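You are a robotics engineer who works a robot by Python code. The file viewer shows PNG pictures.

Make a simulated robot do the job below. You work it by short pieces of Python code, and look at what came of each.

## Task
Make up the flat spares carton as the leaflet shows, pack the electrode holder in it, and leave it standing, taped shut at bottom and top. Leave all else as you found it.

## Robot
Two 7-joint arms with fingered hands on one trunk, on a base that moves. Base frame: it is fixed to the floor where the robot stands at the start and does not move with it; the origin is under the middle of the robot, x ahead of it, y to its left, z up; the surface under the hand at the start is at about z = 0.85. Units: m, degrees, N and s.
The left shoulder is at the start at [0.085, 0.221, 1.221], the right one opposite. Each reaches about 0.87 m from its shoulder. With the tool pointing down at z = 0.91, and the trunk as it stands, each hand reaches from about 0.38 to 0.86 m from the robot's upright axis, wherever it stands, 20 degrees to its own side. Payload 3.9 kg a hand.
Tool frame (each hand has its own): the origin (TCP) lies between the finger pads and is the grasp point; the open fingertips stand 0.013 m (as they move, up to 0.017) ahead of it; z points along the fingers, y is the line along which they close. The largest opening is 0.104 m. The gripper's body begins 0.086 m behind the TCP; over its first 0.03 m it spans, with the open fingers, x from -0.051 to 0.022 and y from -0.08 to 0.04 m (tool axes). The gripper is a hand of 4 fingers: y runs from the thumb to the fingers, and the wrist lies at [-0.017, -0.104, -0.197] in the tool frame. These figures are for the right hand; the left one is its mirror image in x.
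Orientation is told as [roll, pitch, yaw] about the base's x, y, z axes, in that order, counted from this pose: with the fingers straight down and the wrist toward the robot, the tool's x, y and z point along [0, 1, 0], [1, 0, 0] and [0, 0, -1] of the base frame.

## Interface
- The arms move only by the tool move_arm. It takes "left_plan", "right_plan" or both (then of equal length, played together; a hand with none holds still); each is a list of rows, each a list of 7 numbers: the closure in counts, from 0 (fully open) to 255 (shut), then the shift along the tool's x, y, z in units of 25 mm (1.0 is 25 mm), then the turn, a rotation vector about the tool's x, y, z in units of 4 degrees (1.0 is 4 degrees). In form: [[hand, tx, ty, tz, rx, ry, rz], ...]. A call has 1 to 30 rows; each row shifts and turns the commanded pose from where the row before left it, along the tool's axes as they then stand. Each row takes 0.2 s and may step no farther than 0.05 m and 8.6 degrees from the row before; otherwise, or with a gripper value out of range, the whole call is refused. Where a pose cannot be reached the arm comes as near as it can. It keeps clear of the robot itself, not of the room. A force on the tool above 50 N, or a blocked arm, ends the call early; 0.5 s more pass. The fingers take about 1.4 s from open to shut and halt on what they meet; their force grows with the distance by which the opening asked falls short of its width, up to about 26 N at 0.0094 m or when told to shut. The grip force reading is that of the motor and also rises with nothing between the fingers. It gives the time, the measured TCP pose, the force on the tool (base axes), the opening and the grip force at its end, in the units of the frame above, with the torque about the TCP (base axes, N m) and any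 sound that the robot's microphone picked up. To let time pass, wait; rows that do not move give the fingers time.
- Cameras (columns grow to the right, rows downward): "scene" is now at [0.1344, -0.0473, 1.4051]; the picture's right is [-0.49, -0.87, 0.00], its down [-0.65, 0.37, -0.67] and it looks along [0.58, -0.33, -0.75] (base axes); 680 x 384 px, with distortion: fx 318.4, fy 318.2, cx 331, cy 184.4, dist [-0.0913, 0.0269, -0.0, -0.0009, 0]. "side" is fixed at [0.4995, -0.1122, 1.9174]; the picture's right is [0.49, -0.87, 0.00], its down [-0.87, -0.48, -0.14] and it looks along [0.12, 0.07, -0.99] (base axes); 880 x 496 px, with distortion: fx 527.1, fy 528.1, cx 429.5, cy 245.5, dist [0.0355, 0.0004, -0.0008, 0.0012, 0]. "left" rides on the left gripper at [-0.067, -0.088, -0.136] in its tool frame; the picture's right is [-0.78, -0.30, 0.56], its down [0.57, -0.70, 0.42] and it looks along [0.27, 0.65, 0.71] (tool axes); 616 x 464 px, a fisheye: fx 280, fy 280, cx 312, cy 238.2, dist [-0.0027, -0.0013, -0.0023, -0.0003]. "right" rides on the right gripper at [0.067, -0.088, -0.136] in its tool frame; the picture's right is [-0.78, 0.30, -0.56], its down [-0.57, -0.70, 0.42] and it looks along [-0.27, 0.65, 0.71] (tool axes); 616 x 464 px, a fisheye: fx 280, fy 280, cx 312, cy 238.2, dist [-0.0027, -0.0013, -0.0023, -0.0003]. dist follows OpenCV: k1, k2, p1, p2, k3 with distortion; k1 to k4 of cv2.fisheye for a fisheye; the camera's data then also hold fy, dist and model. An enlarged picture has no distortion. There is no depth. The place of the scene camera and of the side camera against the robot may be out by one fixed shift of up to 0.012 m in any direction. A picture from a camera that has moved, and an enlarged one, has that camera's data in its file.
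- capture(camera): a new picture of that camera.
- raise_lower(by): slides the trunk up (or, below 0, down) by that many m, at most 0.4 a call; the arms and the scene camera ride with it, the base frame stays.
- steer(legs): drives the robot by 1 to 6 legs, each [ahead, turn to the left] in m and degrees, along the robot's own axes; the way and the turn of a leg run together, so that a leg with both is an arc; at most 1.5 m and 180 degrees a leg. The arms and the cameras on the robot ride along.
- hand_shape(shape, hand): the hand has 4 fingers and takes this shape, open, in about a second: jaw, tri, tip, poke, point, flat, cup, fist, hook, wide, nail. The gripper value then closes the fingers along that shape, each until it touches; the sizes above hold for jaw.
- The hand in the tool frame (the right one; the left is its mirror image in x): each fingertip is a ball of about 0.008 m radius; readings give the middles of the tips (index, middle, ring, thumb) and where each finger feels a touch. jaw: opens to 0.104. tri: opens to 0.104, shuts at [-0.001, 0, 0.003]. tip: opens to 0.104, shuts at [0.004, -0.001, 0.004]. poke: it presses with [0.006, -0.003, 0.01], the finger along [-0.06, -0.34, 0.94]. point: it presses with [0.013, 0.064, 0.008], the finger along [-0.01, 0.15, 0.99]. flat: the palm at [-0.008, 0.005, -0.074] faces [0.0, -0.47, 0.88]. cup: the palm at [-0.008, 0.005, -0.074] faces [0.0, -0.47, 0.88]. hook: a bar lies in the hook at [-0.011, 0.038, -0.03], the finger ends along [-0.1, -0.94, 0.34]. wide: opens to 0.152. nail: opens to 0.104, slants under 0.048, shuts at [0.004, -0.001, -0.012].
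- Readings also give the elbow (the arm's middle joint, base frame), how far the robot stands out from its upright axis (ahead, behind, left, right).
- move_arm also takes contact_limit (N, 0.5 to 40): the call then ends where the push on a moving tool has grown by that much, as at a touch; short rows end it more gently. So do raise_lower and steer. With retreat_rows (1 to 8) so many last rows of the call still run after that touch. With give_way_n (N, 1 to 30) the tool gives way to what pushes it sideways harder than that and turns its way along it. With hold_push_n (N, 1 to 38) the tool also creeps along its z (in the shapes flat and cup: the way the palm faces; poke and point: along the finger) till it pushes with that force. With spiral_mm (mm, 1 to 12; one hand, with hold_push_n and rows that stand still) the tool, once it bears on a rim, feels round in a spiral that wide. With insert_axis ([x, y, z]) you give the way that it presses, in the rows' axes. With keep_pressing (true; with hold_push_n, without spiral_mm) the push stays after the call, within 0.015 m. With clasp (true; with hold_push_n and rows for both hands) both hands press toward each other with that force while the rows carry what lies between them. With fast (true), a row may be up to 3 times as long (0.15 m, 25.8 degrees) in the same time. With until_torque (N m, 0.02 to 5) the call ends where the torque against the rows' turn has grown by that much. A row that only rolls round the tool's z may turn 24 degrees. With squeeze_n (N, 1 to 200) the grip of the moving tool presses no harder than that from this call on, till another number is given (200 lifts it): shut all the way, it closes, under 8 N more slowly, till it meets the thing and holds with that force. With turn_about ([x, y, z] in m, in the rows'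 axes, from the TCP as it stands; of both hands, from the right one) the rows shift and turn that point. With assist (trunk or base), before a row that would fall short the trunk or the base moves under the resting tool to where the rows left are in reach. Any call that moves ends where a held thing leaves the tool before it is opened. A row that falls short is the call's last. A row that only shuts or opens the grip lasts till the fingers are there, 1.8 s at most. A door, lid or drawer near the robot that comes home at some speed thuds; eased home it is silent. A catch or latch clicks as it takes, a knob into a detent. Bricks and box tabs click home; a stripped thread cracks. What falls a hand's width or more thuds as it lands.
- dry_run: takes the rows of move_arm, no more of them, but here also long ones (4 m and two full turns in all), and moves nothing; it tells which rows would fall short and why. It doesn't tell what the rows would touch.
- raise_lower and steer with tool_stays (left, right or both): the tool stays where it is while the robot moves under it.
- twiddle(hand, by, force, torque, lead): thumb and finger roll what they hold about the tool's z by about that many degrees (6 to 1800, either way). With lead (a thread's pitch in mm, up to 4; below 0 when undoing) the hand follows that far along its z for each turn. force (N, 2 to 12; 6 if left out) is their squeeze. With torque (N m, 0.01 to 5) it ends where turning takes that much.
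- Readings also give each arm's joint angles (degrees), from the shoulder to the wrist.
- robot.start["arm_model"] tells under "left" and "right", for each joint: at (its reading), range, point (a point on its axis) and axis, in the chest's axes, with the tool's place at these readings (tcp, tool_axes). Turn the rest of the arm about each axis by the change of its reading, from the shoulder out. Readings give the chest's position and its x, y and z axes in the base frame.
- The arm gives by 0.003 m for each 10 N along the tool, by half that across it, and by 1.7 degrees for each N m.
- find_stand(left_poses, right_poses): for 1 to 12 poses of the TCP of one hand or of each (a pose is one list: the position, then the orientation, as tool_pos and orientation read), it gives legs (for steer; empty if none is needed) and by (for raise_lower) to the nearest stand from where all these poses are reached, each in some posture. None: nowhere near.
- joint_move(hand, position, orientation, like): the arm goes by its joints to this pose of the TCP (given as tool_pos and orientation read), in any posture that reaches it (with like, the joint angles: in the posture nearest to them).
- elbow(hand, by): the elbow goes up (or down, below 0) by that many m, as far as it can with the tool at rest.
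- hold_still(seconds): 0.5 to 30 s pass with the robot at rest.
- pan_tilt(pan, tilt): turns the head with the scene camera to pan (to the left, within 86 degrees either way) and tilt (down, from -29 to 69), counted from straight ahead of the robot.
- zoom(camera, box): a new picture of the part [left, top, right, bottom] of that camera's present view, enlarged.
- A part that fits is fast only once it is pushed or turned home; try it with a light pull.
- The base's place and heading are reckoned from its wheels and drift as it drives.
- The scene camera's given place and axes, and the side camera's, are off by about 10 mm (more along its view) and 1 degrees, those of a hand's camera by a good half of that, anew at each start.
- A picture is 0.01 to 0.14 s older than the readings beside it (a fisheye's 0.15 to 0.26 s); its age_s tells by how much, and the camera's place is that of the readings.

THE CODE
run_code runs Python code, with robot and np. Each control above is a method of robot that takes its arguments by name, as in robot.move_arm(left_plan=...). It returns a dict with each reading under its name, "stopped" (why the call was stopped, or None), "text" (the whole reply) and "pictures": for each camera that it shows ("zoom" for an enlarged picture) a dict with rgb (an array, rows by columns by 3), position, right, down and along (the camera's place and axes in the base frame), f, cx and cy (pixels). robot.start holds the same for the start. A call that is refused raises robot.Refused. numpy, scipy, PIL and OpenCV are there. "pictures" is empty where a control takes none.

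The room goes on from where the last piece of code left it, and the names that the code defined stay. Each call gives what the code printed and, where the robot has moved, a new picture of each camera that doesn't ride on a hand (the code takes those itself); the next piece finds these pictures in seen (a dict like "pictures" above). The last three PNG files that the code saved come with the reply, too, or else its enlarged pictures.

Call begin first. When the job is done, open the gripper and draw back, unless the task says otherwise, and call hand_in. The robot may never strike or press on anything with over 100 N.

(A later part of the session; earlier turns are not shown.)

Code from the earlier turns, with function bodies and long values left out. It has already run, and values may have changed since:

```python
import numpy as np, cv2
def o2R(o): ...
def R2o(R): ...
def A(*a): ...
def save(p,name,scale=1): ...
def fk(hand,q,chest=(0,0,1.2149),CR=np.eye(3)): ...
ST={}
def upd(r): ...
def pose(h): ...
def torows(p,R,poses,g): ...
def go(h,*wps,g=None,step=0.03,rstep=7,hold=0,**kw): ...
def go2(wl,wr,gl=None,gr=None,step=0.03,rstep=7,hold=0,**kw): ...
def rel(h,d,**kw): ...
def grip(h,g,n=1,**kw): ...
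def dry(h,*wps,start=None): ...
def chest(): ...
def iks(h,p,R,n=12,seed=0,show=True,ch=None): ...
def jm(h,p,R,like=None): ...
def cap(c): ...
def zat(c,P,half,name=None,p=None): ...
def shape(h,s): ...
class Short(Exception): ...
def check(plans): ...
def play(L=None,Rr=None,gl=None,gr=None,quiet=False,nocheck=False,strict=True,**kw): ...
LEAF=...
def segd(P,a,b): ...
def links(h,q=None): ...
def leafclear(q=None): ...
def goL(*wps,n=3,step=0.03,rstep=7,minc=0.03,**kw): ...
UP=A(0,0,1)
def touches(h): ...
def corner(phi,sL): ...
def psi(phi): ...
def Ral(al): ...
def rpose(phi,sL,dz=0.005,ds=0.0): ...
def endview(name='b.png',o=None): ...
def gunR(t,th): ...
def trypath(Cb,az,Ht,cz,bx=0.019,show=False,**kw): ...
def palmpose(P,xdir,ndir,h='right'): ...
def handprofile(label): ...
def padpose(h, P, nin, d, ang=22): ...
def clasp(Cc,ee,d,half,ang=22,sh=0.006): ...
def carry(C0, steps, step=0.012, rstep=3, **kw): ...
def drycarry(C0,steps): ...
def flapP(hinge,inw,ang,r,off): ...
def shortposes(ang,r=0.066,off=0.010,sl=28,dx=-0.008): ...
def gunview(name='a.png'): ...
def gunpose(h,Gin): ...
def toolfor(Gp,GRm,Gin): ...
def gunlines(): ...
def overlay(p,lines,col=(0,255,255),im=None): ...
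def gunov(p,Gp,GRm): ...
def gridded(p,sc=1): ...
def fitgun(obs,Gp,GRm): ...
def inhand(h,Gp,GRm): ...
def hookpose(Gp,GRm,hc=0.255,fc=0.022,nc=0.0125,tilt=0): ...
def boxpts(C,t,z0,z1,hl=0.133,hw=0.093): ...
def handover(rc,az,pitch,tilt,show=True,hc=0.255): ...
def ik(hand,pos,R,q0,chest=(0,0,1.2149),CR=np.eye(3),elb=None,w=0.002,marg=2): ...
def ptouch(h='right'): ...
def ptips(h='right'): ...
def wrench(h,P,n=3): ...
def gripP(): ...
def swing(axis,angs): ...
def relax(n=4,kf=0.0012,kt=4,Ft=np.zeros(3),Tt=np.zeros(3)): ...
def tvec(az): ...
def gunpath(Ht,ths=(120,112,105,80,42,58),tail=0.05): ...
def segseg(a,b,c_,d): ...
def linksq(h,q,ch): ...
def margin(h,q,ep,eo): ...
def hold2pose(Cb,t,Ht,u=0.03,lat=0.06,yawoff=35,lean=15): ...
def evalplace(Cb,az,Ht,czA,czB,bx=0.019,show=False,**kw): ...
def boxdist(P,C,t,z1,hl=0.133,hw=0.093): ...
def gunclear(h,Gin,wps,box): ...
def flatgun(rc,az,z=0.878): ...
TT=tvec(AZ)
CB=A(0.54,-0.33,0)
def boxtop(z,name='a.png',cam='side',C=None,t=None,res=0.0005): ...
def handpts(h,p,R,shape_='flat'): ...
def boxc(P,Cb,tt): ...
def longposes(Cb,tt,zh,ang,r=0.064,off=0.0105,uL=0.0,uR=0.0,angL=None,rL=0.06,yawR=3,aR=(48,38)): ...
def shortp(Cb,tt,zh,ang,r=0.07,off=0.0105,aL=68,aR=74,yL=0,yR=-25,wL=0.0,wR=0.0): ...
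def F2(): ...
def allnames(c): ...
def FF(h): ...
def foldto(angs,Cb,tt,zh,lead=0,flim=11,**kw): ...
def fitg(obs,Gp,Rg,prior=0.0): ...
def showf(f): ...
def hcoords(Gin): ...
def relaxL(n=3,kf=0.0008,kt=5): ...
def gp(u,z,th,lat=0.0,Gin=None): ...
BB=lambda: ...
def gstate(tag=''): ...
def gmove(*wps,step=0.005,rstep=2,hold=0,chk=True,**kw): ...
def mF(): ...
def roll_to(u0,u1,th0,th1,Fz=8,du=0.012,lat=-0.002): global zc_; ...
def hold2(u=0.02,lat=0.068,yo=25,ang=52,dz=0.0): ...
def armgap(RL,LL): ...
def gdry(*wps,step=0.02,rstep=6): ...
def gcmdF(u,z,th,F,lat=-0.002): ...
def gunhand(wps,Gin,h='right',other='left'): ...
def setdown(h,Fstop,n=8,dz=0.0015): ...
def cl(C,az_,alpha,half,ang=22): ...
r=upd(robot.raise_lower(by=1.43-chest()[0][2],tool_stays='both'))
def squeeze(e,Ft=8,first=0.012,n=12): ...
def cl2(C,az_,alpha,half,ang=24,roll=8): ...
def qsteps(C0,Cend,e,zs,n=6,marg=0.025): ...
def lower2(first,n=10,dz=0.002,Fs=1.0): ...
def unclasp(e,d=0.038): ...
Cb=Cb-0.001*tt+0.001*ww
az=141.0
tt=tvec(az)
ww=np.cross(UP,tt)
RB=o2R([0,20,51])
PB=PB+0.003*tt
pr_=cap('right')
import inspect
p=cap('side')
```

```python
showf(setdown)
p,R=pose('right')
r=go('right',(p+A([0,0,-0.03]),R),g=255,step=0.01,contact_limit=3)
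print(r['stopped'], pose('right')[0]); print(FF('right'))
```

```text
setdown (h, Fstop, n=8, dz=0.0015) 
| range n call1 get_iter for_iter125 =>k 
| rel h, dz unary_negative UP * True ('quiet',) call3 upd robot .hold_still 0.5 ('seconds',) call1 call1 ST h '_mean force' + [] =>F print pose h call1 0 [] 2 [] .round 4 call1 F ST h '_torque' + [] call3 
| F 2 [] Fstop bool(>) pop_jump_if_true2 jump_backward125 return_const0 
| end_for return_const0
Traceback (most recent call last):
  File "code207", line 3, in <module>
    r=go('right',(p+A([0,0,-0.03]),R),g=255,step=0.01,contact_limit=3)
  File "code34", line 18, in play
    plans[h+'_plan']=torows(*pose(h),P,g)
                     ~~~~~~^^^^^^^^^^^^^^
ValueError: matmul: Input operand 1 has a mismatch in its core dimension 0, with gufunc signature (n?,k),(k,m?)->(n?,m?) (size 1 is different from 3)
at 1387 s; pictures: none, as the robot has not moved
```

```python
for f in (go,go2,goL,play,torows,rel,grip,jm,shape): showf(f)
```

```text
go (h, *wps, g=None, step=0.03, rstep=7, hold=0, **kw) 
| interp build_list0 pose h call1 list_extend1 wps list_append1 step list_append1 rstep list_append1 call6 call0 =>P, P P -1 [] build_list1 hold * + =>P 
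| h 'left' bool(==) pop_jump_if_false13 play () P, g ('L', 'gl') build_const_key_map2 kw dict_merge1 call1 return_value play () P, g ('Rr', 'gr') build_const_key_map2 kw dict_merge1 call1 return_value
go2 (wl, wr, gl=None, gr=None, step=0.03, rstep=7, hold=0, **kw) 
| pose 'left' call1 unpack_sequence2 =>pl, Rl pose 'right' call1 unpack_sequence2 =>pr, Rr_ build_list0 =>L build_list0 =>Q 
| zip wl, wr call2 get_iter extended_arg1 for_iter351 unpack_sequence2 =>a, b 
| np .array a 0 [] float call2 len a call1 2 bool(<) pop_jump_if_true6 a 1 [] pop_jump_if_not_none2 Rl jump_forward4 a 1 [] build_tuple2 =>a np .array b 0 [] float call2 len b call1 2 bool(<) pop_jump_if_true6 b 1 [] pop_jump_if_not_none2 Rr_ jump_forward4 b 1 [] build_tuple2 =>b 
| max len interp pl, Rl a build_list1 step, rstep call5 call1 len interp pr, Rr_ b build_list1 step, rstep call5 call1 call2 =>n 
| pl, Rl a, L build_tuple4 pr, Rr_ b, Q build_tuple4 build_tuple2 get_iter for_iter157 unpack_sequence4 =>p =>R =>w =>o 
| Rot .from_matrix w 1 [] R .T @ call1 .as_rotvec call0 =>rv 
| range 1 n 1 + call2 get_iter for_iter79 =>i o .append p w 0 [] p - i * n / + Rot .from_rotvec rv i * n / call1 .as_matrix call0 R @ build_tuple2 call1 jump_backward81 end_for jump_backward159 
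| end_for 
| a unpack_sequence2 =>pl, Rl b unpack_sequence2 =>pr, Rr_ extended_arg1 jump_backward354 
| end_for 
| play L, L -1 [] build_list1 hold * + Q, Q -1 [] build_list1 hold * + gl, gr build_tuple4 build_map0 kw dict_merge1 call1 return_value
goL (*wps, n=3, step=0.03, rstep=7, minc=0.03, **kw) 
| interp build_list0 pose 'left' call1 list_extend1 wps list_append1 step list_append1 rstep list_append1 call6 call0 =>P check 'left' P build_map1 call1 
| range 0 len P call1 n call3 get_iter for_iter100 =>i 
| play () P, i i, n + binary_slice True ('L', 'quiet') build_const_key_map2 kw dict_merge1 call1 =>r leafclear call0 =>c 
| min c call1 minc bool(<) pop_jump_if_false36 print 'near leaflet' c call2 brief r 'left' build_list1 call2 Short 'leaflet' call1 raise_varargs1 
| bad r call1 to_bool pop_jump_if_true2 jump_backward100 jump_forward2 
| end_for 
| brief r 'left' build_list1 call2 print 'clear' c call2 r return_value
play (L=None, Rr=None, gl=None, gr=None, quiet=False, nocheck=False, strict=True, **kw) 
| max len L copy1 to_bool pop_jump_if_true2 build_list0 call1 len Rr copy1 to_bool pop_jump_if_true2 build_list0 call1 call2 =>n build_map0 =>plans build_map0 =>PP 
| 'left' L, gl build_tuple3 'right' Rr, gr build_tuple3 build_tuple2 get_iter for_iter88 unpack_sequence3 =>h, P =>g 
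| P pop_jump_if_not_none2 jump_backward11 
| list P call1 P -1 [] build_list1 n len P call1 - * + =>P, P PP, h => 
| g pop_jump_if_not_none9 G h [] =>g 
| torows build_list0 pose h call1 list_extend1 P list_append1 g list_append1 call6 call0 plans, h '_plan' + => jump_backward90 
| end_for 
| nocheck to_bool pop_jump_if_true11 check PP call1 
| PP get_iter for_iter23 =>h, plans h '_plan' + [] -1 [] 0 [] G h => jump_backward25 end_for 
| range 0 n 30 call3 get_iter for_iter96 =>i 
| upd robot .move_arm () build_map0 plans .items call0 get_iter k v swap3 build_map0 swap2 get_iter for_iter14 unpack_sequence2 =>k =>v k v i, i 30 + binary_slice map_add2 jump_backward16 end_for swap3 =>v =>k dict_merge1 kw dict_merge1 call1 call1 =>r 
| bad r call1 to_bool pop_jump_if_true2 jump_backward96 jump_forward2 
| end_for 
| quiet to_bool pop_jump_if_false16 bad r call1 to_bool pop_jump_if_false31 brief r plans get_iter k swap2 build_list0 swap2 get_iter for_iter7 =>k, k None -5 binary_slice list_append2 jump_backward9 end_for swap2 =>k call2 
| strict to_bool pop_jump_if_false57 bad r call1 to_bool pop_jump_if_false41 'changed by as much' r .get 'stopped' call1 copy1 to_bool pop_jump_if_true2 '' contains_op1 pop_jump_if_false11 Short 'stopped' call1 raise_varargs1 
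| r return_value 
| swap2 
| swap3 =>v =>k reraise0 
| swap2 
| swap2 =>k reraise0
torows (p, R, poses, g) 
| build_list0 =>rows 
| enumerate poses call1 get_iter for_iter208 unpack_sequence2 =>i unpack_sequence2 =>p1, R1 
| R .T p1, p - @ 0.025 / =>d np .degrees Rot .from_matrix R .T R1 @ call1 .as_rotvec call0 call1 4 / =>rv 
| hasattr g '__len__' call2 to_bool pop_jump_if_false4 g, i [] jump_forward1 g =>gi 
| rows .append float gi call1 build_list1 d get_iter x swap2 build_list0 swap2 get_iter for_iter14 =>x float x call1 list_append2 jump_backward16 end_for swap2 =>x + rv get_iter x swap2 build_list0 swap2 get_iter for_iter14 =>x float x call1 list_append2 jump_backward16 end_for swap2 =>x + call1 p1, R1 =>R, p jump_backward210 
| end_for 
| rows return_value 
| swap2 
| swap2 =>x reraise0 
| swap2 
| swap2 =>x reraise0
rel (h, d, **kw) 
| pose h call1 unpack_sequence2 =>p, R go h, p np .array d float call2 + R build_tuple2 build_tuple2 build_map0 kw dict_merge1 call1 return_value
grip (h, g, n=1, **kw) 
| g G h => upd robot .move_arm () build_map0 h '_plan' + float g call1 0 0 0 0 0 0 build_list7 build_list1 n * build_map1 dict_merge1 kw dict_merge1 call1 call1 =>r brief r, h build_list1 call2 r return_value
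jm (h, p, R, like=None) 
| like pop_jump_if_not_none2 build_map0 jump_forward29 'like' like get_iter x swap2 build_list0 swap2 get_iter for_iter14 =>x float x call1 list_append2 jump_backward16 end_for swap2 =>x build_map1 =>kw 
| upd robot .joint_move () h, p get_iter x swap2 build_list0 swap2 get_iter for_iter14 =>x float x call1 list_append2 jump_backward16 end_for swap2 =>x R2o R call1 get_iter x swap2 build_list0 swap2 get_iter for_iter14 =>x float x call1 list_append2 jump_backward16 end_for swap2 =>x ('hand', 'position', 'orientation') build_const_key_map3 kw dict_merge1 call1 call1 =>r brief r, h build_list1 call2 r return_value 
| swap2 
| swap2 =>x reraise0 
| swap2 
| swap2 =>x reraise0 
| swap2 
| swap2 =>x reraise0
shape (h, s) 
| upd robot .hand_shape s, h ('shape', 'hand') call2 call1 =>r 0 G h => r return_value
at 1387 s; pictures: none, as the robot has not moved
```

```python
r=rel('right',(0,0,-0.03),g=255,step=0.01,contact_limit=3)
print(r['stopped'], pose('right')[0]); print(FF('right'))
```

```text
t=1389.0 stopped=None
 right p=[0.5299, -0.3451, 0.901] o=[-0.3, 20.0, 50.9] F=[-0.1, 0.3, -4.0] T=[0.0, 0.0, 0.0] gap=0.0352 gf=20.1 q=[40.6, 28.5, -71.7, 81.8, 45.4, -55.5, 13.1] elb=[0.2981, -0.6234, 1.2407]
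  | right_touch: [[0.0093, 0.0234, 0.0044], [-0.0104, 0.0212, 0.0057], [-0.0301, 0.0179, 0.001], [0.0008, -0.0205, 0.0036]]
None [ 0.5299 -0.3451  0.901 ]
[-0.1  0.3 -4. ]
at 1389 s; pictures: scene, side
```

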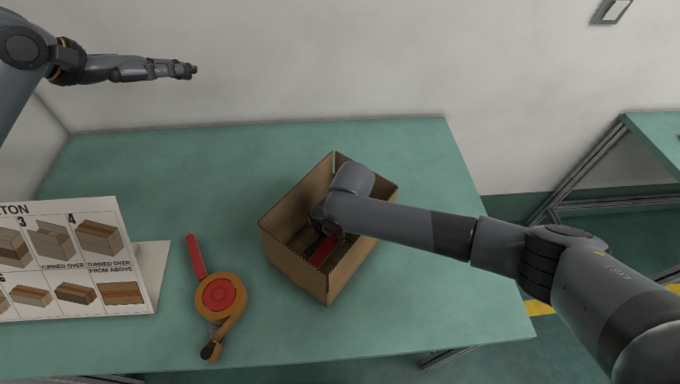

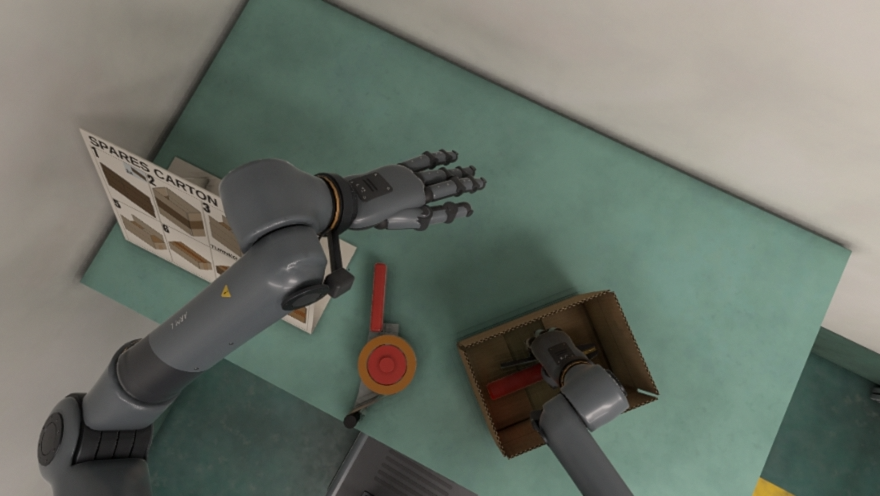

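```python
r=rel('right',(0,0,-0.028),g=255,step=0.004,contact_limit=2.5)
print(r['stopped'], pose('right')[0]); print(FF('right'))
```

```text
t=1390.9 stopped=stopped in row 7 (right hand): the force on the tool changed by as much as was asked; the commanded pose now lies on the row's line, as far along as the tool got
 right p=[0.5293, -0.3448, 0.8798] o=[-0.2, 19.8, 51.0] F=[0.0, 1.3, -1.7] T=[0.06, -0.02, 0.01] gap=0.0348 gf=19.4 q=[40.0, 26.3, -72.4, 77.4, 45.3, -52.9, 11.8] elb=[0.2981, -0.612, 1.2321]
  | right_touch: [[0.0096, 0.0249, 0.0054], [-0.0106, 0.0204, 0.0047], [-0.0309, 0.0175, -0.0004], [-0.0001, -0.0212, 0.0027]]
stopped in row 7 (right hand): the force on the tool changed by as much as was asked; the commanded pose now lies on the row's line, as far along as the tool got [ 0.5293 -0.3448  0.8798]
[ 0.   1.3 -1.7]
at 1391 s; pictures: scene, side
```

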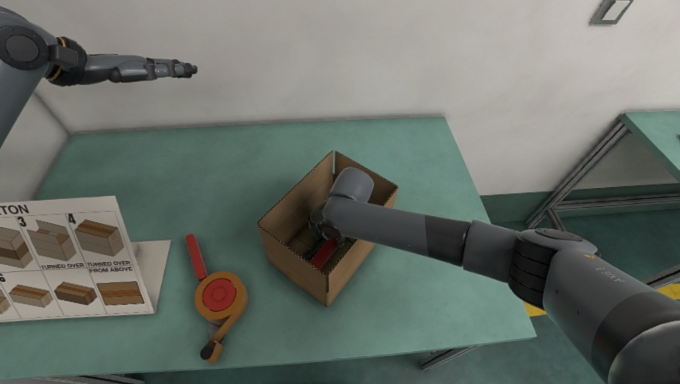

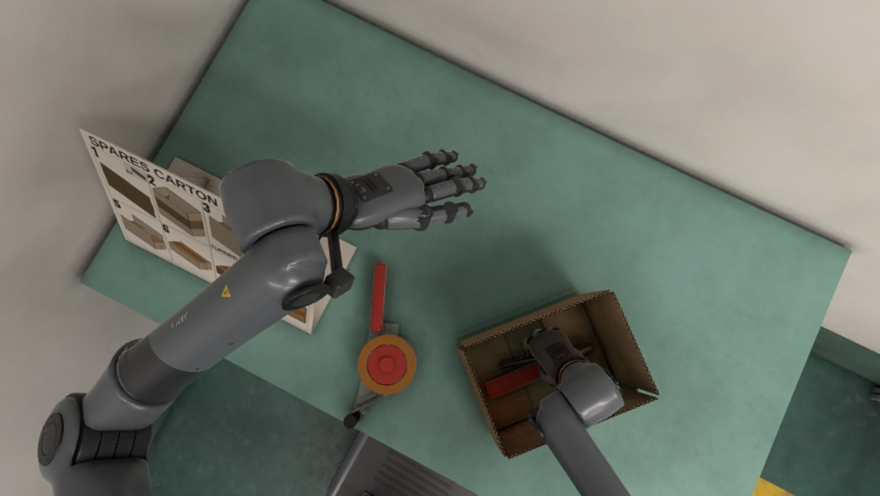

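```python
setdown('right',-0.3,n=3,dz=0.001)
grip('right',175,n=2)
grip('right',135,n=2)
print(FF('right'))
pr=cap('right'); save(pr['rgb'],'r.png')
```

```text
0.8802 [0.37, 0.04, -2.12] [0.06, 0.0, -0.03]
0.88 [-0.2, -0.56, -0.87] [0.09, 0.02, -0.01]
0.8795 [1.08, -0.5, 1.61] [0.13, -0.07, -0.01]
t=1395.9 stopped=None
 right p=[0.5282, -0.3452, 0.8801] o=[-0.2, 19.8, 50.9] F=[-0.2, 0.6, -1.2] T=[0.03, -0.01, 0.03] gap=0.0374 gf=12.6 q=[39.9, 26.4, -72.4, 77.7, 45.0, -53.0, 11.9] elb=[0.2942, -0.6147, 1.2337]
  | left_mean force: [0.15, 0.02, 0.0]
  | right_mean force: [0.12, 0.08, -2.05]
  | right_touch: [[0.0101, 0.0236, 0.0042], [-0.0098, 0.0204, 0.0039], [-0.0297, 0.0166, 0.0009], [-0.0004, -0.0209, 0.0026]]
t=1397.5 stopped=None
 right p=[0.5271, -0.3442, 0.8806] o=[-0.3, 19.9, 50.9] F=[-1.0, 0.3, 0.3] T=[0.02, 0.05, -0.02] gap=0.0473 gf=0.1 q=[39.9, 26.4, -72.5, 77.7, 44.9, -53.1, 12.1] elb=[0.2942, -0.6147, 1.2337]
  | left_mean force: [-0.12, 0.21, 0.06]
  | right_mean force: [-0.01, 0.07, -0.38]
  | right_touch: [-, -, -, [-0.005, -0.0261, 0.001]]
[-1.   0.3  0.3]
at 1398 s; pictures: scene, side, r.png
```

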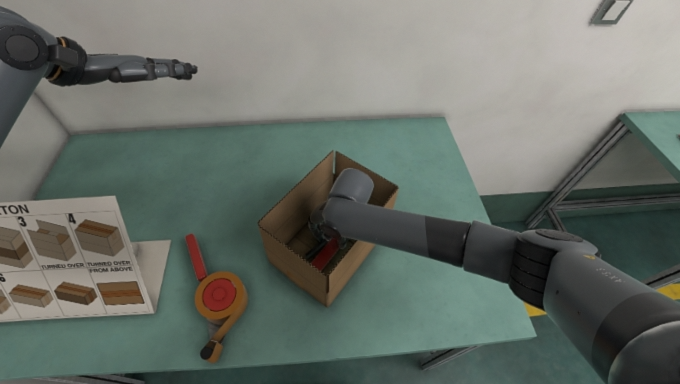

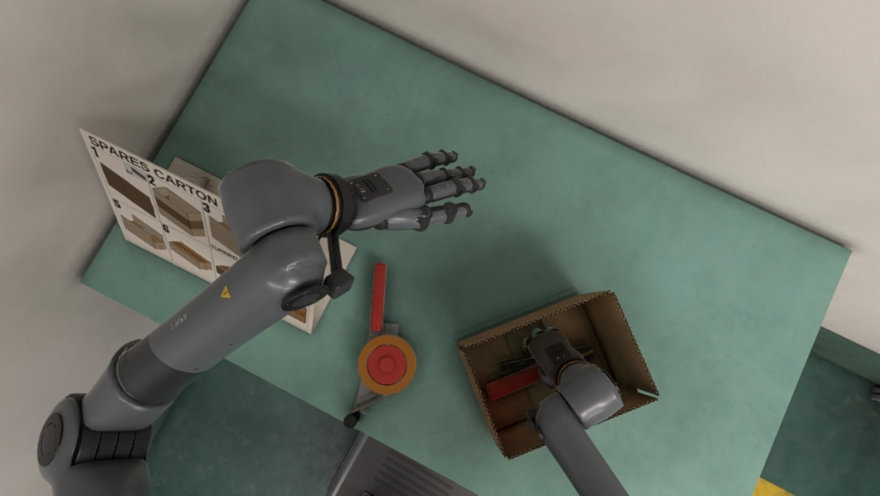

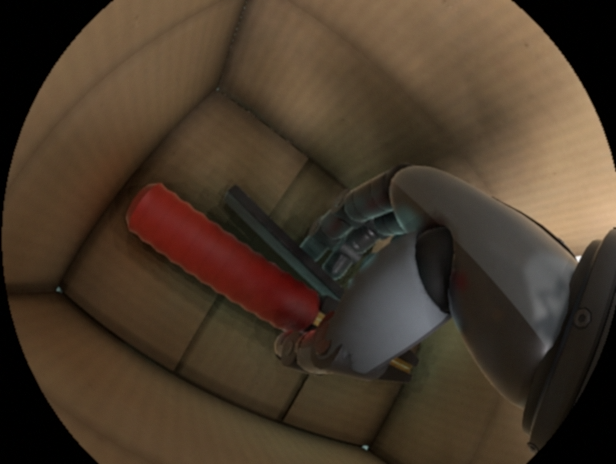

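```python
grip('right',105,n=2)
r=rel('right',(0,0,0.04),step=0.01,contact_limit=4)
pr=cap('right'); save(pr['rgb'],'r.png')
if not r['stopped']:
    r=rel('right',(0,0,0.20),step=0.02,contact_limit=4)
boxtop(0.875,'bt.png')
```

```text
t=1398.5 stopped=None
 right p=[0.5272, -0.3442, 0.8806] o=[-0.3, 19.9, 50.9] F=[-0.1, -0.1, -0.3] T=[-0.03, 0.02, 0.0] gap=0.0602 gf=0.1 q=[39.9, 26.4, -72.5, 77.7, 44.9, -53.1, 12.1] elb=[0.2942, -0.6147, 1.2337]
  | left_mean force: [-0.12, 0.05, 0.3]
  | right_mean force: [-0.15, -0.19, 0.19]
t=1400.6 stopped=None
 right p=[0.527, -0.344, 0.9187] o=[-0.3, 19.9, 50.9] F=[0.1, 0.5, 0.0] T=[-0.01, -0.02, -0.02] gap=0.0602 gf=0.1 q=[40.7, 30.0, -70.4, 85.3, 45.5, -58.0, 13.8] elb=[0.2991, -0.6306, 1.2442]
t=1409.1 stopped=None
 right p=[0.5292, -0.3443, 1.1206] o=[-0.3, 19.9, 50.9] F=[-0.2, -0.4, 0.0] T=[0.04, 0.04, 0.0] gap=0.0602 gf=0.0 q=[50.3, 41.4, -57.5, 110.0, 58.8, -80.2, 19.9] elb=[0.3295, -0.6715, 1.3085]
at 1409 s; pictures: scene, side, r.png, bt.png
```

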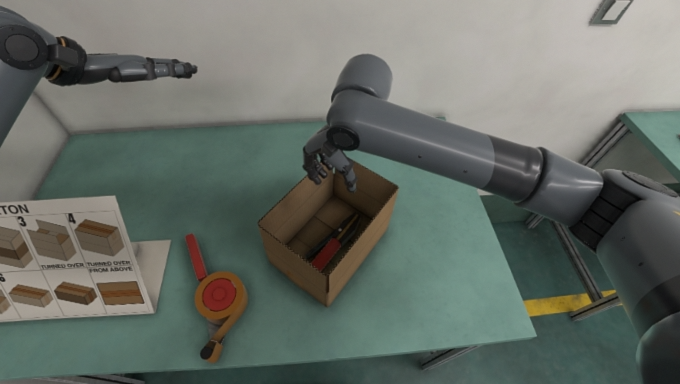

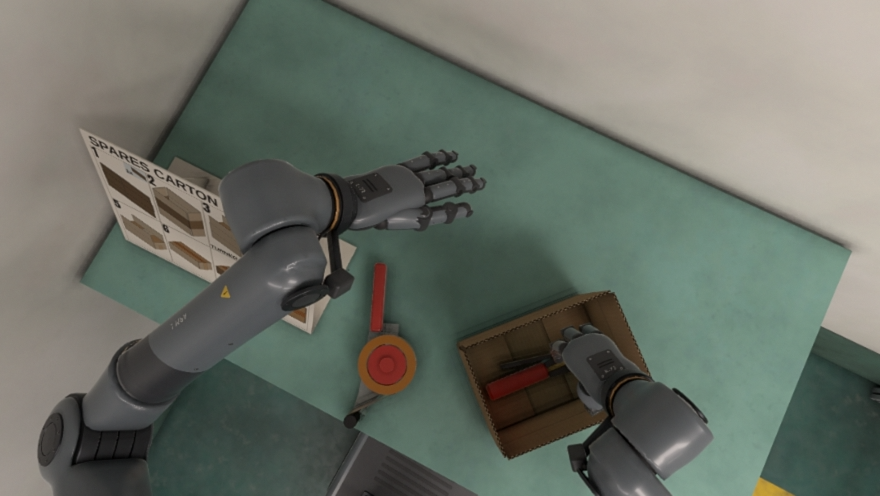

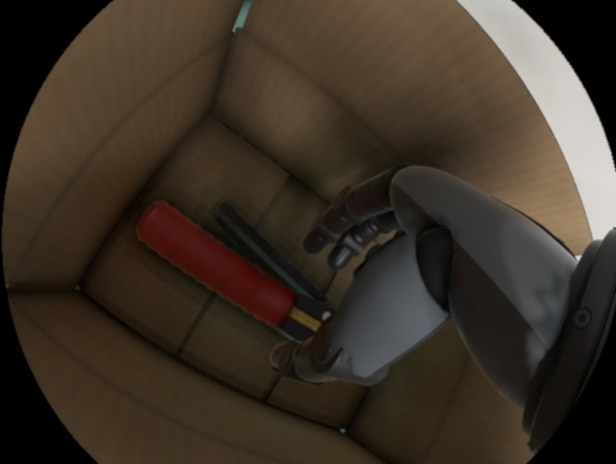

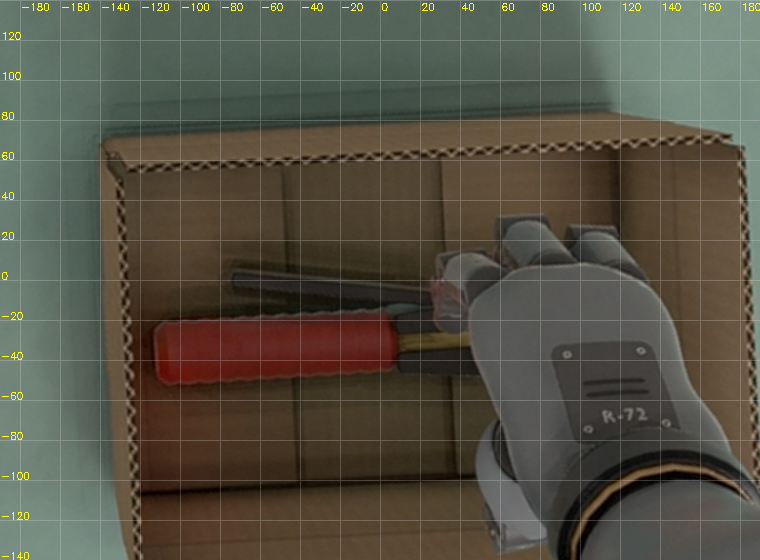

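```python
go('right',(A(0.53,-0.60,1.17),o2R([10,0,40])),g=0)
shape('right','flat')
boxtop(1.043,'bt.png')
for f in (shortp,longposes,foldto,padpose,flapP,ptips,ptouch,boxc,boxtop): showf(f)
```

```text
t=1411.4 stopped=None
 right p=[0.5284, -0.6021, 1.1665] o=[10.3, 0.0, 39.9] F=[-0.8, 0.6, -0.7] T=[0.01, -0.01, 0.02] gap=0.0942 gf=0.1 q=[12.2, 82.8, -18.2, 117.0, 97.0, -52.0, -9.4] elb=[0.147, -0.8187, 1.3948]
shortp (Cb, tt, zh, ang, r=0.07, off=0.0105, aL=68, aR=74, yL=0, yR=-25, wL=0.0, wR=0.0) 
| np .cross UP tt call2 =>ww 
| Cb A 1 1 0 call3 * 0.131 tt * + zh UP * + wL, ww * + =>hA, Cb A 1 1 0 call3 * 0.131 tt * - zh UP * + wR, ww * + =>hB 
| flapP hA, tt unary_negative ang, r off call5 =>PL flapP hB, tt ang, r off call5 =>PR 
| padpose 'left' PL UP unary_negative Rax UP yL call2 tt unary_negative @ aL call5 padpose 'right' PR UP unary_negative Rax UP yR call2 tt @ aR call5 build_tuple2 return_value
longposes (Cb, tt, zh, ang, r=0.064, off=0.0105, uL=0.0, uR=0.0, angL=None, rL=0.06, yawR=3, aR=(48, 38)) 
| np .cross UP tt call2 =>ww 
| angL pop_jump_if_not_none2 ang jump_forward1 angL =>aL 
| Cb A 1 1 0 call3 * 0.091 ww * - zh UP * + uL, tt * + =>hF, Cb A 1 1 0 call3 * 0.091 ww * + zh UP * + uR, tt * + =>hN 
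| flapP hF, ww aL, rL off call5 =>PL flapP hN, ww unary_negative ang, r off call5 =>PR 
| np .clip aL 90 / 0 1 call3 =>s 
| np .radians 15 60 s * + call1 =>a 
| np .cos a call1 ww * np .sin a call1 UP * - =>nin np .cos a call1 UP * np .sin a call1 ww * + =>upf 
| np .radians -35 45 s * + call1 =>b 
| tt unary_negative np .cos b call1 * upf np .sin b call1 * + =>d 
| padpose 'left' PL nin d 30 8 s * + call5 =>L 
| np .clip ang 90 / 0 1 call3 =>sr 
| padpose 'right' PR UP unary_negative Rax UP yawR call2 ww unary_negative @ aR 0 [] aR 1 [] aR 0 [] - sr * + call5 =>Rr 
| L Rr PL PR build_tuple4 return_value
foldto (angs, Cb, tt, zh, lead=0, flim=11, **kw) 
| angs get_iter extended_arg1 for_iter365 =>a 
| longposes Cb, tt zh, a build_tuple4 'angL' max a, lead - min a 0 call2 call2 build_map1 kw dict_merge1 call1 unpack_sequence4 =>L, Rr =>_ 
| go2 L build_list1 Rr build_list1 0.008 3 True ('step', 'rstep', 'quiet') call5 
| np .cross UP tt call2 =>ww np .array tt, ww UP build_list3 call1 =>B 
| print a 'FL' B FF 'left' call1 @ .round 1 call1 'FR' B FF 'right' call1 @ .round 1 call1 'mL' boxc tipsb 'left' call1 Cb, tt call3 1 [] .round 3 call1 'mR' boxc tipsb 'right' call1 Cb, tt call3 1 [] .round 3 call1 call9 
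| max np .linalg .norm FF 'left' call1 call1 np .linalg .norm FF 'right' call1 call1 call2 flim bool(>) pop_jump_if_true3 extended_arg1 jump_backward355 print 'force' call1 return_const15 
| end_for 
| return_const5
padpose (h, P, nin, d, ang=22) 
| np .radians ang call1 =>a np .cos a call1 d * np .sin a call1 nin * + =>f np .sin a call1 unary_negative d * np .cos a call1 nin * + =>n 
| frame2 FP NP f, n call4 =>R np .array P float call2 R mir h TIPF call2 @ - R build_tuple2 return_value
flapP (hinge, inw, ang, r, off) 
| np .radians ang call1 =>a, hinge r np .sin a call1 inw * np .cos a call1 UP * + * + off np .cos a call1 unary_negative inw * np .sin a call1 UP * + * + return_value
ptips (h='right') 
| np .array ST h '_fingertips' + [] call1 mir h PALM call2 - =>T np .c_ T None None build_slice2 0 build_tuple2 [] T FP @ T NP @ build_tuple3 [] .round 3 call1 .tolist call0 return_value
ptouch (h='right') 
| h '_touch' + ST 'text' [] contains_op0 pop_jump_if_false24 ST .get h '_touch' + call1 jump_forward1 None =>t 
| t to_bool pop_jump_if_true1 return_const0 
| mir h PALM call2 =>P, t get_iter x v swap3 build_list0 swap2 get_iter for_iter75 =>x, x pop_jump_if_not_none2 None jump_forward67 x 0 [] P 0 [] - x, P - FP @ x, P - NP @ build_tuple3 get_iter v swap2 build_list0 swap2 get_iter for_iter24 =>v round float v call1 3 call2 list_append2 jump_backward26 end_for swap2 =>v list_append2 jump_backward77 end_for swap3 =>v =>x return_value 
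| swap2 
| swap2 =>v reraise0 
| swap2 
| swap3 =>v =>x reraise0
boxc (P, Cb, tt) 
| np .cross UP tt call2 =>ww np .atleast_2d P call1 Cb A 1 1 0 call3 * - =>d np .c_ d, tt @ d, ww @ d None None build_slice2 2 build_tuple2 [] build_tuple3 [] return_value
boxtop (z, name='a.png', cam='side', C=None, t=None, res=0.0005) 
| C pop_jump_if_not_none6 CB jump_forward1 C =>C, t pop_jump_if_not_none6 TT jump_forward1 t =>t 
| zat cam A C 0 [] C 1 [] z call3 cam 'side' bool(==) pop_jump_if_false2 230 jump_forward1 200 call3 =>Z 
| ortho Z A C 0 [] C 1 [] z call3 t unary_negative np .cross UP t call2 unary_negative (-0.19, 0.19) (-0.14, 0.14) res 0.02 name call9 return_value
at 1413 s; pictures: scene, side, bt.png
```

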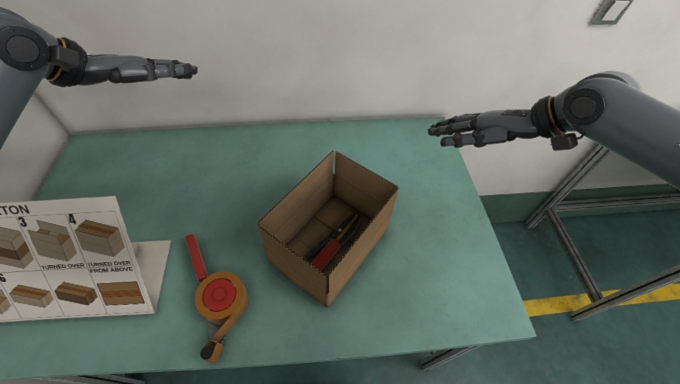

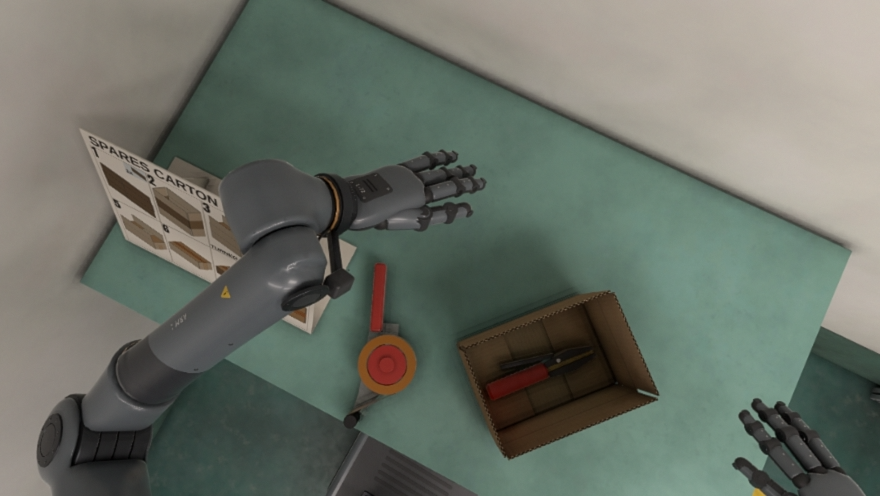

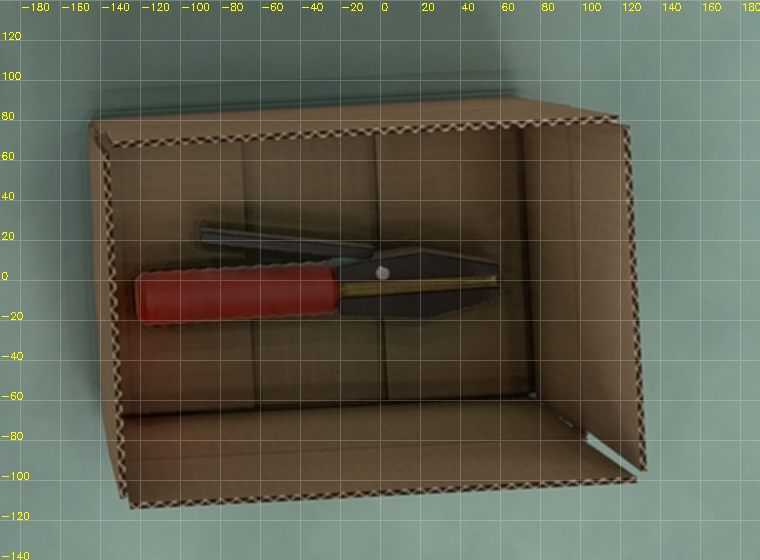

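```python
print(CB,TT)
boxtop(1.043,'bt.png',C=Cb,t=tt)
boxtop(1.043,'bt2.png',cam='scene',C=Cb,t=tt)
boxtop(0.858,'bt3.png',C=Cb,t=tt)
```

```text
[ 0.54 -0.33  0.  ] [-0.7431  0.6691  0.    ]
at 1413 s; pictures: bt.png, bt2.png, bt3.png
```

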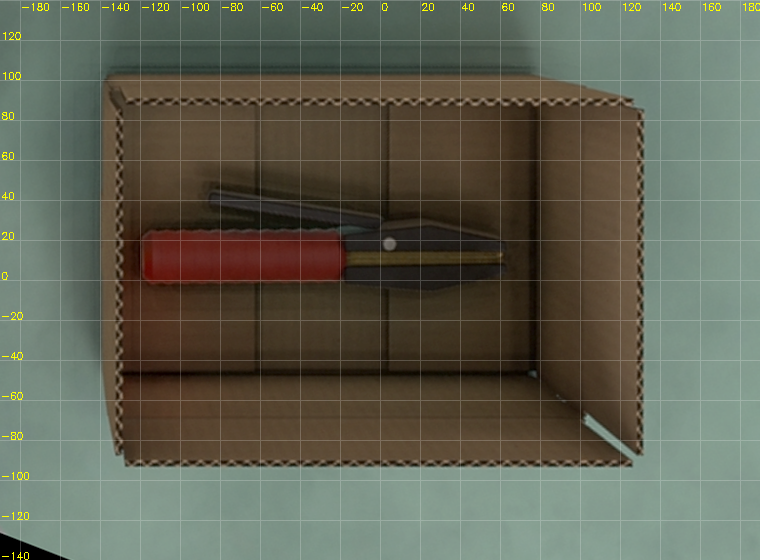

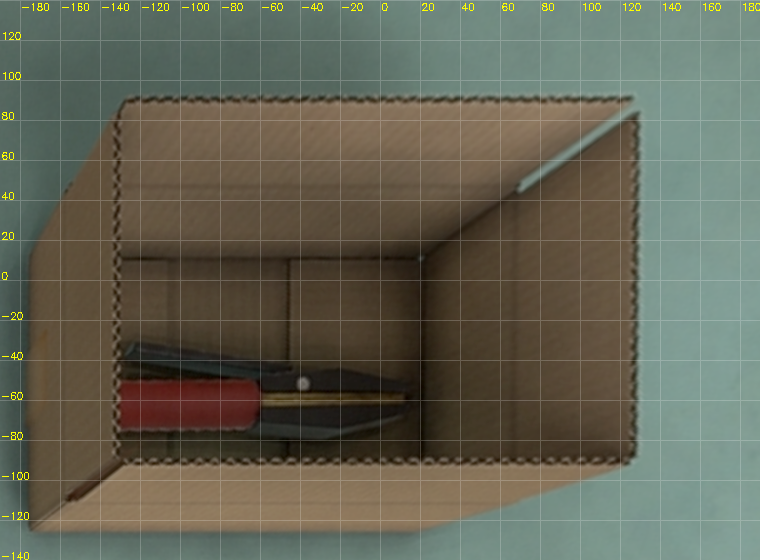

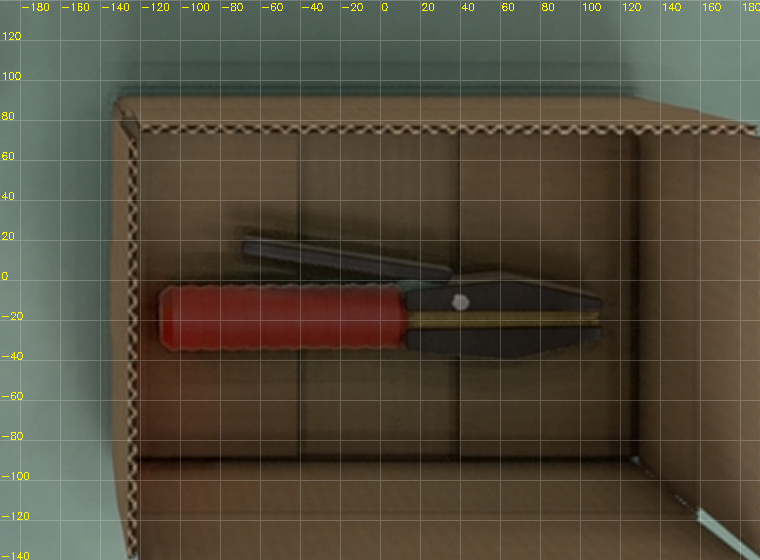

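```python
for f in (ik,iks,margin,leafclear,check,dry,handpts,gp,gunclear,gunhand,gdry,gmove,gstate,roll_to,hold2,mF): 
    try: showf(f)
    except Exception as e: print(f,e)
```

```text
ild_slice2 1 build_tuple2 [] q - call2 call1 q pts 3 [] build_tuple3 call1 jump_backward204 
| end_for 
| out .sort <code object <lambda> at 0x7fd55ef1b210, file "code20", line 11> make_function ('key',) call1 
| show to_bool pop_jump_if_false63 
| out None 5 binary_slice get_iter for_iter54 unpack_sequence3 =>m =>q =>e print '  marg %.0f' m % q .round 0 call1 'elb' e .round 2 call1 call4 jump_backward56 end_for 
| out return_value
margin (h, q, ep, eo) 
| np .array AM h [] 'range' [] call1 =>rg, ep 0.002 bool(<) pop_jump_if_false66 eo 1 bool(<) pop_jump_if_false60 np .min np .minimum q, rg None None build_slice2 0 build_tuple2 [] - rg None None build_slice2 1 build_tuple2 [] q - call2 call1 return_value ep unary_negative 1000 * eo - return_value
leafclear (q=None) 
| links 'left' q call2 get_iter a b r_ swap4 build_list0 swap2 get_iter for_iter35 unpack_sequence3 =>a, b =>r_ round segd LEAF a, b call3 r_ - 3 call2 list_append2 jump_backward37 end_for swap4 =>r_ =>b =>a return_value 
| swap2 
| swap4 =>r_ =>b =>a reraise0
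check (plans) 
| len next iter plans .values call0 call1 call1 call1 =>n 
| n 30 bool(>) pop_jump_if_false116 
| int np .ceil n 30 / call1 call1 =>k build_map0 =>new 
| plans .items call0 get_iter for_iter59 unpack_sequence2 =>h, P 
| list range n 1 - -1 k unary_negative call3 call1 None None -1 build_slice3 [] =>idx, idx get_iter i swap2 build_list0 swap2 get_iter for_iter7 =>i, P i [] list_append2 jump_backward9 end_for swap2 =>i new, h => jump_backward61 
| end_for 
| new =>plans 
| robot .dry_run () build_map0 plans .items call0 get_iter h P swap3 build_map0 swap2 get_iter for_iter40 unpack_sequence2 =>h, P h '_plan' + torows build_list0 pose h call1 list_extend1 P list_append1 G h [] list_append1 call6 call0 map_add2 jump_backward42 end_for swap3 =>P =>h dict_merge1 call1 =>r 
| 'every row is in reach' r 'text' [] contains_op1 pop_jump_if_false32 Short r 'text' [] .split '\n' call1 0 [] call1 raise_varargs1 return_const0 
| swap2 
| swap2 =>i reraise0 
| swap2 
| swap3 =>P =>h reraise0
dry (h, *wps, start=None) 
| pose h call1 unpack_sequence2 =>p, R interp p, R wps 0.06 15 call5 =>P 
| len P call1 30 bool(>) pop_jump_if_false14 interp p, R wps 0.15 30 call5 =>P 
| robot .dry_run () build_map0 h '_plan' + torows p, R P G h [] call4 build_map1 dict_merge1 call1 =>r print len P call1 'rows:' r 'text' [] call3 r return_value
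handpts (h, p, R, shape_='flat') 
| A h 'left' bool(==) pop_jump_if_false2 -1 jump_forward1 1 1 1 call3 =>m 
| SH shape_ 0 build_tuple2 [] m * =>tips 
| tips, R .T @ p + return_value
gp (u, z, th, lat=0.0, Gin=None) 
| toolfor Cb A 1 1 0 call3 * u tt * + lat ww * + z UP * + gunR tt th call2 Gin pop_jump_if_not_none10 GinR call3 return_value Gin call3 return_value
gunclear (h, Gin, wps, box) 
| 9 copy1 =>mb copy1 =>ml, mz 
| interp build_list0 pose h call1 list_extend1 wps list_append1 0.02 list_append1 4 list_append1 call6 call0 get_iter for_iter151 unpack_sequence2 =>p, R 
| p, R Gin 0 [] @ + GUNPTS R, Gin 1 [] @ .T @ + =>P 
| min mb boxdist P build_list1 box list_extend1 call6 call0 call2 =>mb min ml cKDTree LEAF call1 .query P call1 0 [] .min call0 call2 =>ml min mz, P None None build_slice2 2 build_tuple2 [] .min call0 call2 =>mz jump_backward153 
| end_for 
| print 'gun clearance: box %.3f leaflet %.3f lowest %.3f' mb, ml mz build_tuple3 % call1 mb, ml mz build_tuple3 return_value
gunhand (wps, Gin, h='right', other='left') 
| interp build_list0 pose h call1 list_extend1 wps list_append1 0.015 list_append1 4 list_append1 call6 call0 =>P tipsb other call1 =>T_ pose other call1 unpack_sequence2 =>po, Ro 
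| po, Ro PALM A other 'left' bool(==) pop_jump_if_false2 -1 jump_forward1 1 1 1 call3 * @ + =>base 
| np .vstack T_, T_ base + 2 / 0.02 T_, po - * np .linalg .norm T_, po - 1 ('axis',) call2 None None build_slice2 None build_tuple2 [] / + base build_list3 call1 =>pts 
| build_list0 =>out 
| P get_iter for_iter121 unpack_sequence2 =>p, R 
| GUNPTS Gin 1 [] .T @ Gin 0 [] + R .T @ p + =>g 
| out .append np .linalg .norm g None None build_slice2 None build_tuple2 [] pts None [] - 2 ('axis',) call2 .min call0 call1 jump_backward123 
| end_for 
| np .round out 3 call2 return_value
gdry (*wps, step=0.02, rstep=6) 
| wps get_iter w_ swap2 build_list0 swap2 get_iter for_iter11 =>w_ gp w_ call0 list_append2 jump_backward13 end_for =>P =>w_ torows build_list0 CMD 'right' [] list_extend1 P list_append1 255 list_append1 call6 call0 =>rows 
| print robot .dry_run rows ('right_plan',) call1 'text' [] None 500 binary_slice call1 return_const0 
| swap2 
| swap2 =>w_ reraise0
gmove (*wps, step=0.005, rstep=2, hold=0, chk=True, **kw) 
| build_list0 =>P CMD 'right' [] unpack_sequence2 =>p, R 
| wps get_iter extended_arg1 for_iter359 =>w_ 
| gp w_ call0 =>tgt 
| int np .ceil max np .linalg .norm tgt 0 [] p - call1 step / np .degrees Rot .from_matrix tgt 1 [] R .T @ call1 .magnitude call0 call1 rstep / 1e-06 call3 call1 call1 =>n 
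| p, R GinR 0 [] @ + =>G0, tgt 0 [] tgt 1 [] GinR 0 [] @ + =>G1 Rot .from_matrix tgt 1 [] R .T @ call1 .as_rotvec call0 =>rv 
| range 1 n 1 + call2 get_iter for_iter89 =>i 
| Rot .from_rotvec rv, i * n / call1 .as_matrix call0 R @ =>Ri P .append G0, G1 G0 - i * n / + Ri GinR 0 [] @ - Ri build_tuple2 call1 jump_backward91 
| end_for 
| tgt unpack_sequence2 =>p, R extended_arg1 jump_backward362 
| end_for 
| P, P -1 [] build_list1 hold * += =>P 
| torows build_list0 CMD 'right' [] list_extend1 P list_append1 255 list_append1 call6 call0 =>rows 
| chk to_bool pop_jump_if_false45 
| robot .dry_run rows None 30 binary_slice ('right_plan',) call1 'text' [] =>t_ 
| 'every row is in reach' t_ contains_op1 pop_jump_if_false14 Short t_ None 400 binary_slice call1 raise_varargs1 
| range 0 len rows call1 30 call3 get_iter for_iter140 =>i 
| upd robot .move_arm () 'right_plan' rows i, i 30 + binary_slice build_map1 kw dict_merge1 call1 call1 =>r 
| r get_iter for_iter31 =>k 
| k KNOWN contains_op1 pop_jump_if_true2 jump_backward15 print '  >>' k r k [] call3 jump_backward33 
| end_for 
| bad r call1 to_bool pop_jump_if_true2 jump_backward96 print r 'text' [] -700 None binary_slice call1 pose 'right' call1 CMD 'right' => Short 'stopped' call1 raise_varargs1 
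| end_for 
| p, R build_tuple2 CMD 'right' => 
| r return_value
gstate (tag='') 
| gunpose 'right' GinR call2 unpack_sequence2 =>Gp, Rg boxc Gp Cb tt call3 0 [] =>c_ 
| FF 'right' call1 A 0 0 4.1 call3 + =>F BB call0 Rg None None build_slice2 0 build_tuple2 [] @ =>hb BB call0 Rg None None build_slice2 2 build_tuple2 [] @ =>zb 
| gripP call0 =>P np .array ST 'right_torque' [] call1 np .cross pose 'right' call1 0 [] P - FF 'right' call1 call2 + =>Tg 
| np .degrees np .arctan2 hb 2 [] hb 0 [] call2 call1 =>th 
| print '%s u %.4f lat %.4f z %.4f th %.1f roll %.1f yaw %.1f | F' tag, c_ 0 [] c_ 1 [] c_ 2 [] th np .degrees zb 2 [] call1 np .degrees zb 0 [] call1 build_tuple7 % BB call0 F @ .round 1 call1 'Tg' BB call0 Tg @ .round 2 call1 '| L' BB call0 FF 'left' call1 @ .round 1 call1 'ix' ptips call0 0 [] 1 None binary_slice ptips call0 2 [] 1 None binary_slice call9 
| c_ BB call0 F @ th build_tuple3 return_value
roll_to (u0, u1, th0, th1, Fz=8, du=0.012, lat=-0.002) 
| max 1 int round abs u1, u0 - call1 du / call1 call1 call2 =>n 
| range 1 n 1 + call2 get_iter for_iter142 =>i 
| u0, u1 u0 - i * n / + =>u_, th0 th1, th0 - i * n / + =>th 
| gmove u_ zc_ th, lat build_tuple4 0.004 2 ('step', 'hold') call3 gstate 'cmd u %.3f z %.4f' u_ zc_ build_tuple2 % call1 mF call0 =>F print '     mean' F .round 1 call1 call2 
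| zc_ np .clip F 2 [] Fz - 0.0003 * -0.0015 0.002 call3 += =>zc_ jump_backward144 
| end_for return_const0
hold2 (u=0.02, lat=0.068, yo=25, ang=52, dz=0.0) 
| Cb A 1 1 0 call3 * u tt * + lat ww * - HT 0.009 + dz + UP * + =>P 
| padpose 'left' P UP unary_negative np .cos np .radians yo call1 call1 ww * np .sin np .radians yo call1 call1 tt * - ang call5 return_value
mF () 
| BB call0 np .array ST 'right_mean force' [] call1 A 0 0 4.1 call3 + @ return_value
at 1413 s; pictures: none, as the robot has not moved
```

```python
showf(ik); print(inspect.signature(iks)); showf(links)
print(ST['left_joints'] if 'left_joints' in ST else [k for k in ST if 'left' in k])
```

```text
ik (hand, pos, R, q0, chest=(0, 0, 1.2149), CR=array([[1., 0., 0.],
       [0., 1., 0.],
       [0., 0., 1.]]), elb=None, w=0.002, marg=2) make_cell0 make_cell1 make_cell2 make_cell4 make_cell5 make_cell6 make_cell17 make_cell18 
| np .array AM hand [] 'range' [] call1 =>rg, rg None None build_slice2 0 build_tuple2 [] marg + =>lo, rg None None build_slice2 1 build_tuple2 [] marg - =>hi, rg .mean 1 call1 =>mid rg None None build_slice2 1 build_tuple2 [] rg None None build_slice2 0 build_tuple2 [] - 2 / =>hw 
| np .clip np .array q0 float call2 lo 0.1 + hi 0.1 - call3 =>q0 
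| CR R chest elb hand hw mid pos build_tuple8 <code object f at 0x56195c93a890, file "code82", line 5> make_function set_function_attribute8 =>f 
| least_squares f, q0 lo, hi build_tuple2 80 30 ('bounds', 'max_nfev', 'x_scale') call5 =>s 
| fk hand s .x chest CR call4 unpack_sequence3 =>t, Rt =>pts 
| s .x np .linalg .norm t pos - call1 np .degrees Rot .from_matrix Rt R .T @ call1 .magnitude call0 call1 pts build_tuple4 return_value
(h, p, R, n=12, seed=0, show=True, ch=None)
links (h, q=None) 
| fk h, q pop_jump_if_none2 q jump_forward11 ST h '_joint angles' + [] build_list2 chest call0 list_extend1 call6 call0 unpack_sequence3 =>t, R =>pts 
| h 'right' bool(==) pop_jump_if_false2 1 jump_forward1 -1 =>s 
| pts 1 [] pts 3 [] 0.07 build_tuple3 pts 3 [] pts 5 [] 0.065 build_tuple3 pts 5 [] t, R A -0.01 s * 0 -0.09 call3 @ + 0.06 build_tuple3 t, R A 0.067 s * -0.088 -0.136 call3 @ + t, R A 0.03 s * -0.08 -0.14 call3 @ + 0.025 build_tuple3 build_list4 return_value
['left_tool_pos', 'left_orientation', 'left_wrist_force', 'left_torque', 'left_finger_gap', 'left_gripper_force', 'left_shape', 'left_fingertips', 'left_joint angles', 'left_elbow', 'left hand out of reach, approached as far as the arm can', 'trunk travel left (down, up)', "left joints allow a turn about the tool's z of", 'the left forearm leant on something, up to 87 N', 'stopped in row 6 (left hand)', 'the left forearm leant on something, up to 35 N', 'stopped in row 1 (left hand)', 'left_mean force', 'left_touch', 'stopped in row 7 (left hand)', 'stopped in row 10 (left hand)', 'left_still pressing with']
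at 1413 s; pictures: none, as the robot has not moved
```

```python
def track(h,poses,cz,q0=None,show=True):
    cp,CR_=chest(); cp=A(cp[0],cp[1],cz)
    q=np.array(ST[h+'_joint angles'],float) if q0 is None else np.array(q0,float)
    out=[]
    for p_,R_ in poses:
        q,ep,eo,pts=ik(h,p_,R_,q,chest=cp,CR=CR_)
        m=margin(h,q,ep,eo)
        lc=None
        if h=='left':
            t_,Rt_,pp=fk(h,q,cp,CR_)
            lc=min(segd(LEAF,pp[1],pp[3])-0.07,segd(LEAF,pp[3],pp[5])-0.065,segd(LEAF,pp[5],t_)-0.06)
        out.append((m,lc,q.copy()))
    if show: print(h,cz,[(round(m),None if lc is None else round(lc,2)) for m,lc,_ in out], out[0][2].round(0), out[-1][2].round(0))
    return out
zs=0.949
def sp(ang,off=0.0105,r=0.07):
    s=np.clip(ang/90,0,1)
    return shortp(Cb,tt,zs,ang,r=r,off=off,yR=-15,aR=45+23*s,aL=40+20*s,wL=-0.01,wR=-0.01)
seq=[sp(0,0.035)]+[sp(a) for a in (0,30,60,90,110,130)]
for cz in (1.30,1.36,1.42):
    track('left',[s[0] for s in seq],cz); track('right',[s[1] for s in seq],cz)
print([ (s[0][0].round(3),R2o(s[0][1]).round(0)) for s in seq[::3]])
print([ (s[1][0].round(3),R2o(s[1][1]).round(0)) for s in seq[::3]])
```

```text
left 1.3 [(-35, np.float64(0.21)), (-19, np.float64(0.22)), (-13, np.float64(0.23)), (-20, np.float64(0.25)), (-23, np.float64(0.26)), (-13, np.float64(0.25)), (-4, np.float64(0.25))] [ -21.  -21.  -33.  142.  -23. -113.  -36.] [  -4.  -21.  -27.  115.  -21. -113.  -24.]
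right 1.3 [(-3, None), (24, None), (32, None), (37, None), (39, None), (40, None), (41, None)] [  81.   23.  -57.   21.   91.  -96. -113.] [ 76.  43. -85.  86.  83. -74. -66.]
left 1.36 [(-14, np.float64(0.21)), (2, np.float64(0.22)), (2, np.float64(0.23)), (7, np.float64(0.18)), (16, np.float64(0.18)), (19, np.float64(0.16)), (20, np.float64(0.16))] [ -33.  -21.  -30.  142.  -16. -101.  -42.] [ 54.  53. -85. 124.  54. -72.  48.]
right 1.36 [(-9, None), (26, None), (36, None), (40, None), (42, None), (43, None), (43, None)] [  76.   21.  -58.   21.   91.  -89. -115.] [ 68.  38. -84.  80.  77. -72. -68.]
left 1.42 [(2, np.float64(0.21)), (4, np.float64(0.22)), (7, np.float64(0.23)), (14, np.float64(0.2)), (23, np.float64(0.19)), (27, np.float64(0.18)), (29, np.float64(0.17))] [-32.  12. -30. 142.   4. -84. -17.] [ 45.  47. -83. 115.  46. -70.  44.]
right 1.42 [(-17, None), (-6, None), (38, None), (43, None), (44, None), (45, None), (46, None)] [  71.   20.  -60.   21.   91.  -82. -116.] [ 61.  31. -81.  70.  70. -69. -71.]
[(array([ 0.316, -0.169,  1.023]), array([ -0.,  12., -39.])), (array([ 0.389, -0.228,  1.021]), array([ -0.,  25., -39.])), (array([ 0.396, -0.234,  0.952]), array([  0.,  32., -39.]))]
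[(array([ 0.716, -0.528,  1.032]), array([  0.,  17., 126.])), (array([ 0.642, -0.465,  1.033]), array([  0.,  32., 126.])), (array([ 0.634, -0.457,  0.965]), array([  0.,  40., 126.]))]
at 1413 s; pictures: none, as the robot has not moved
```

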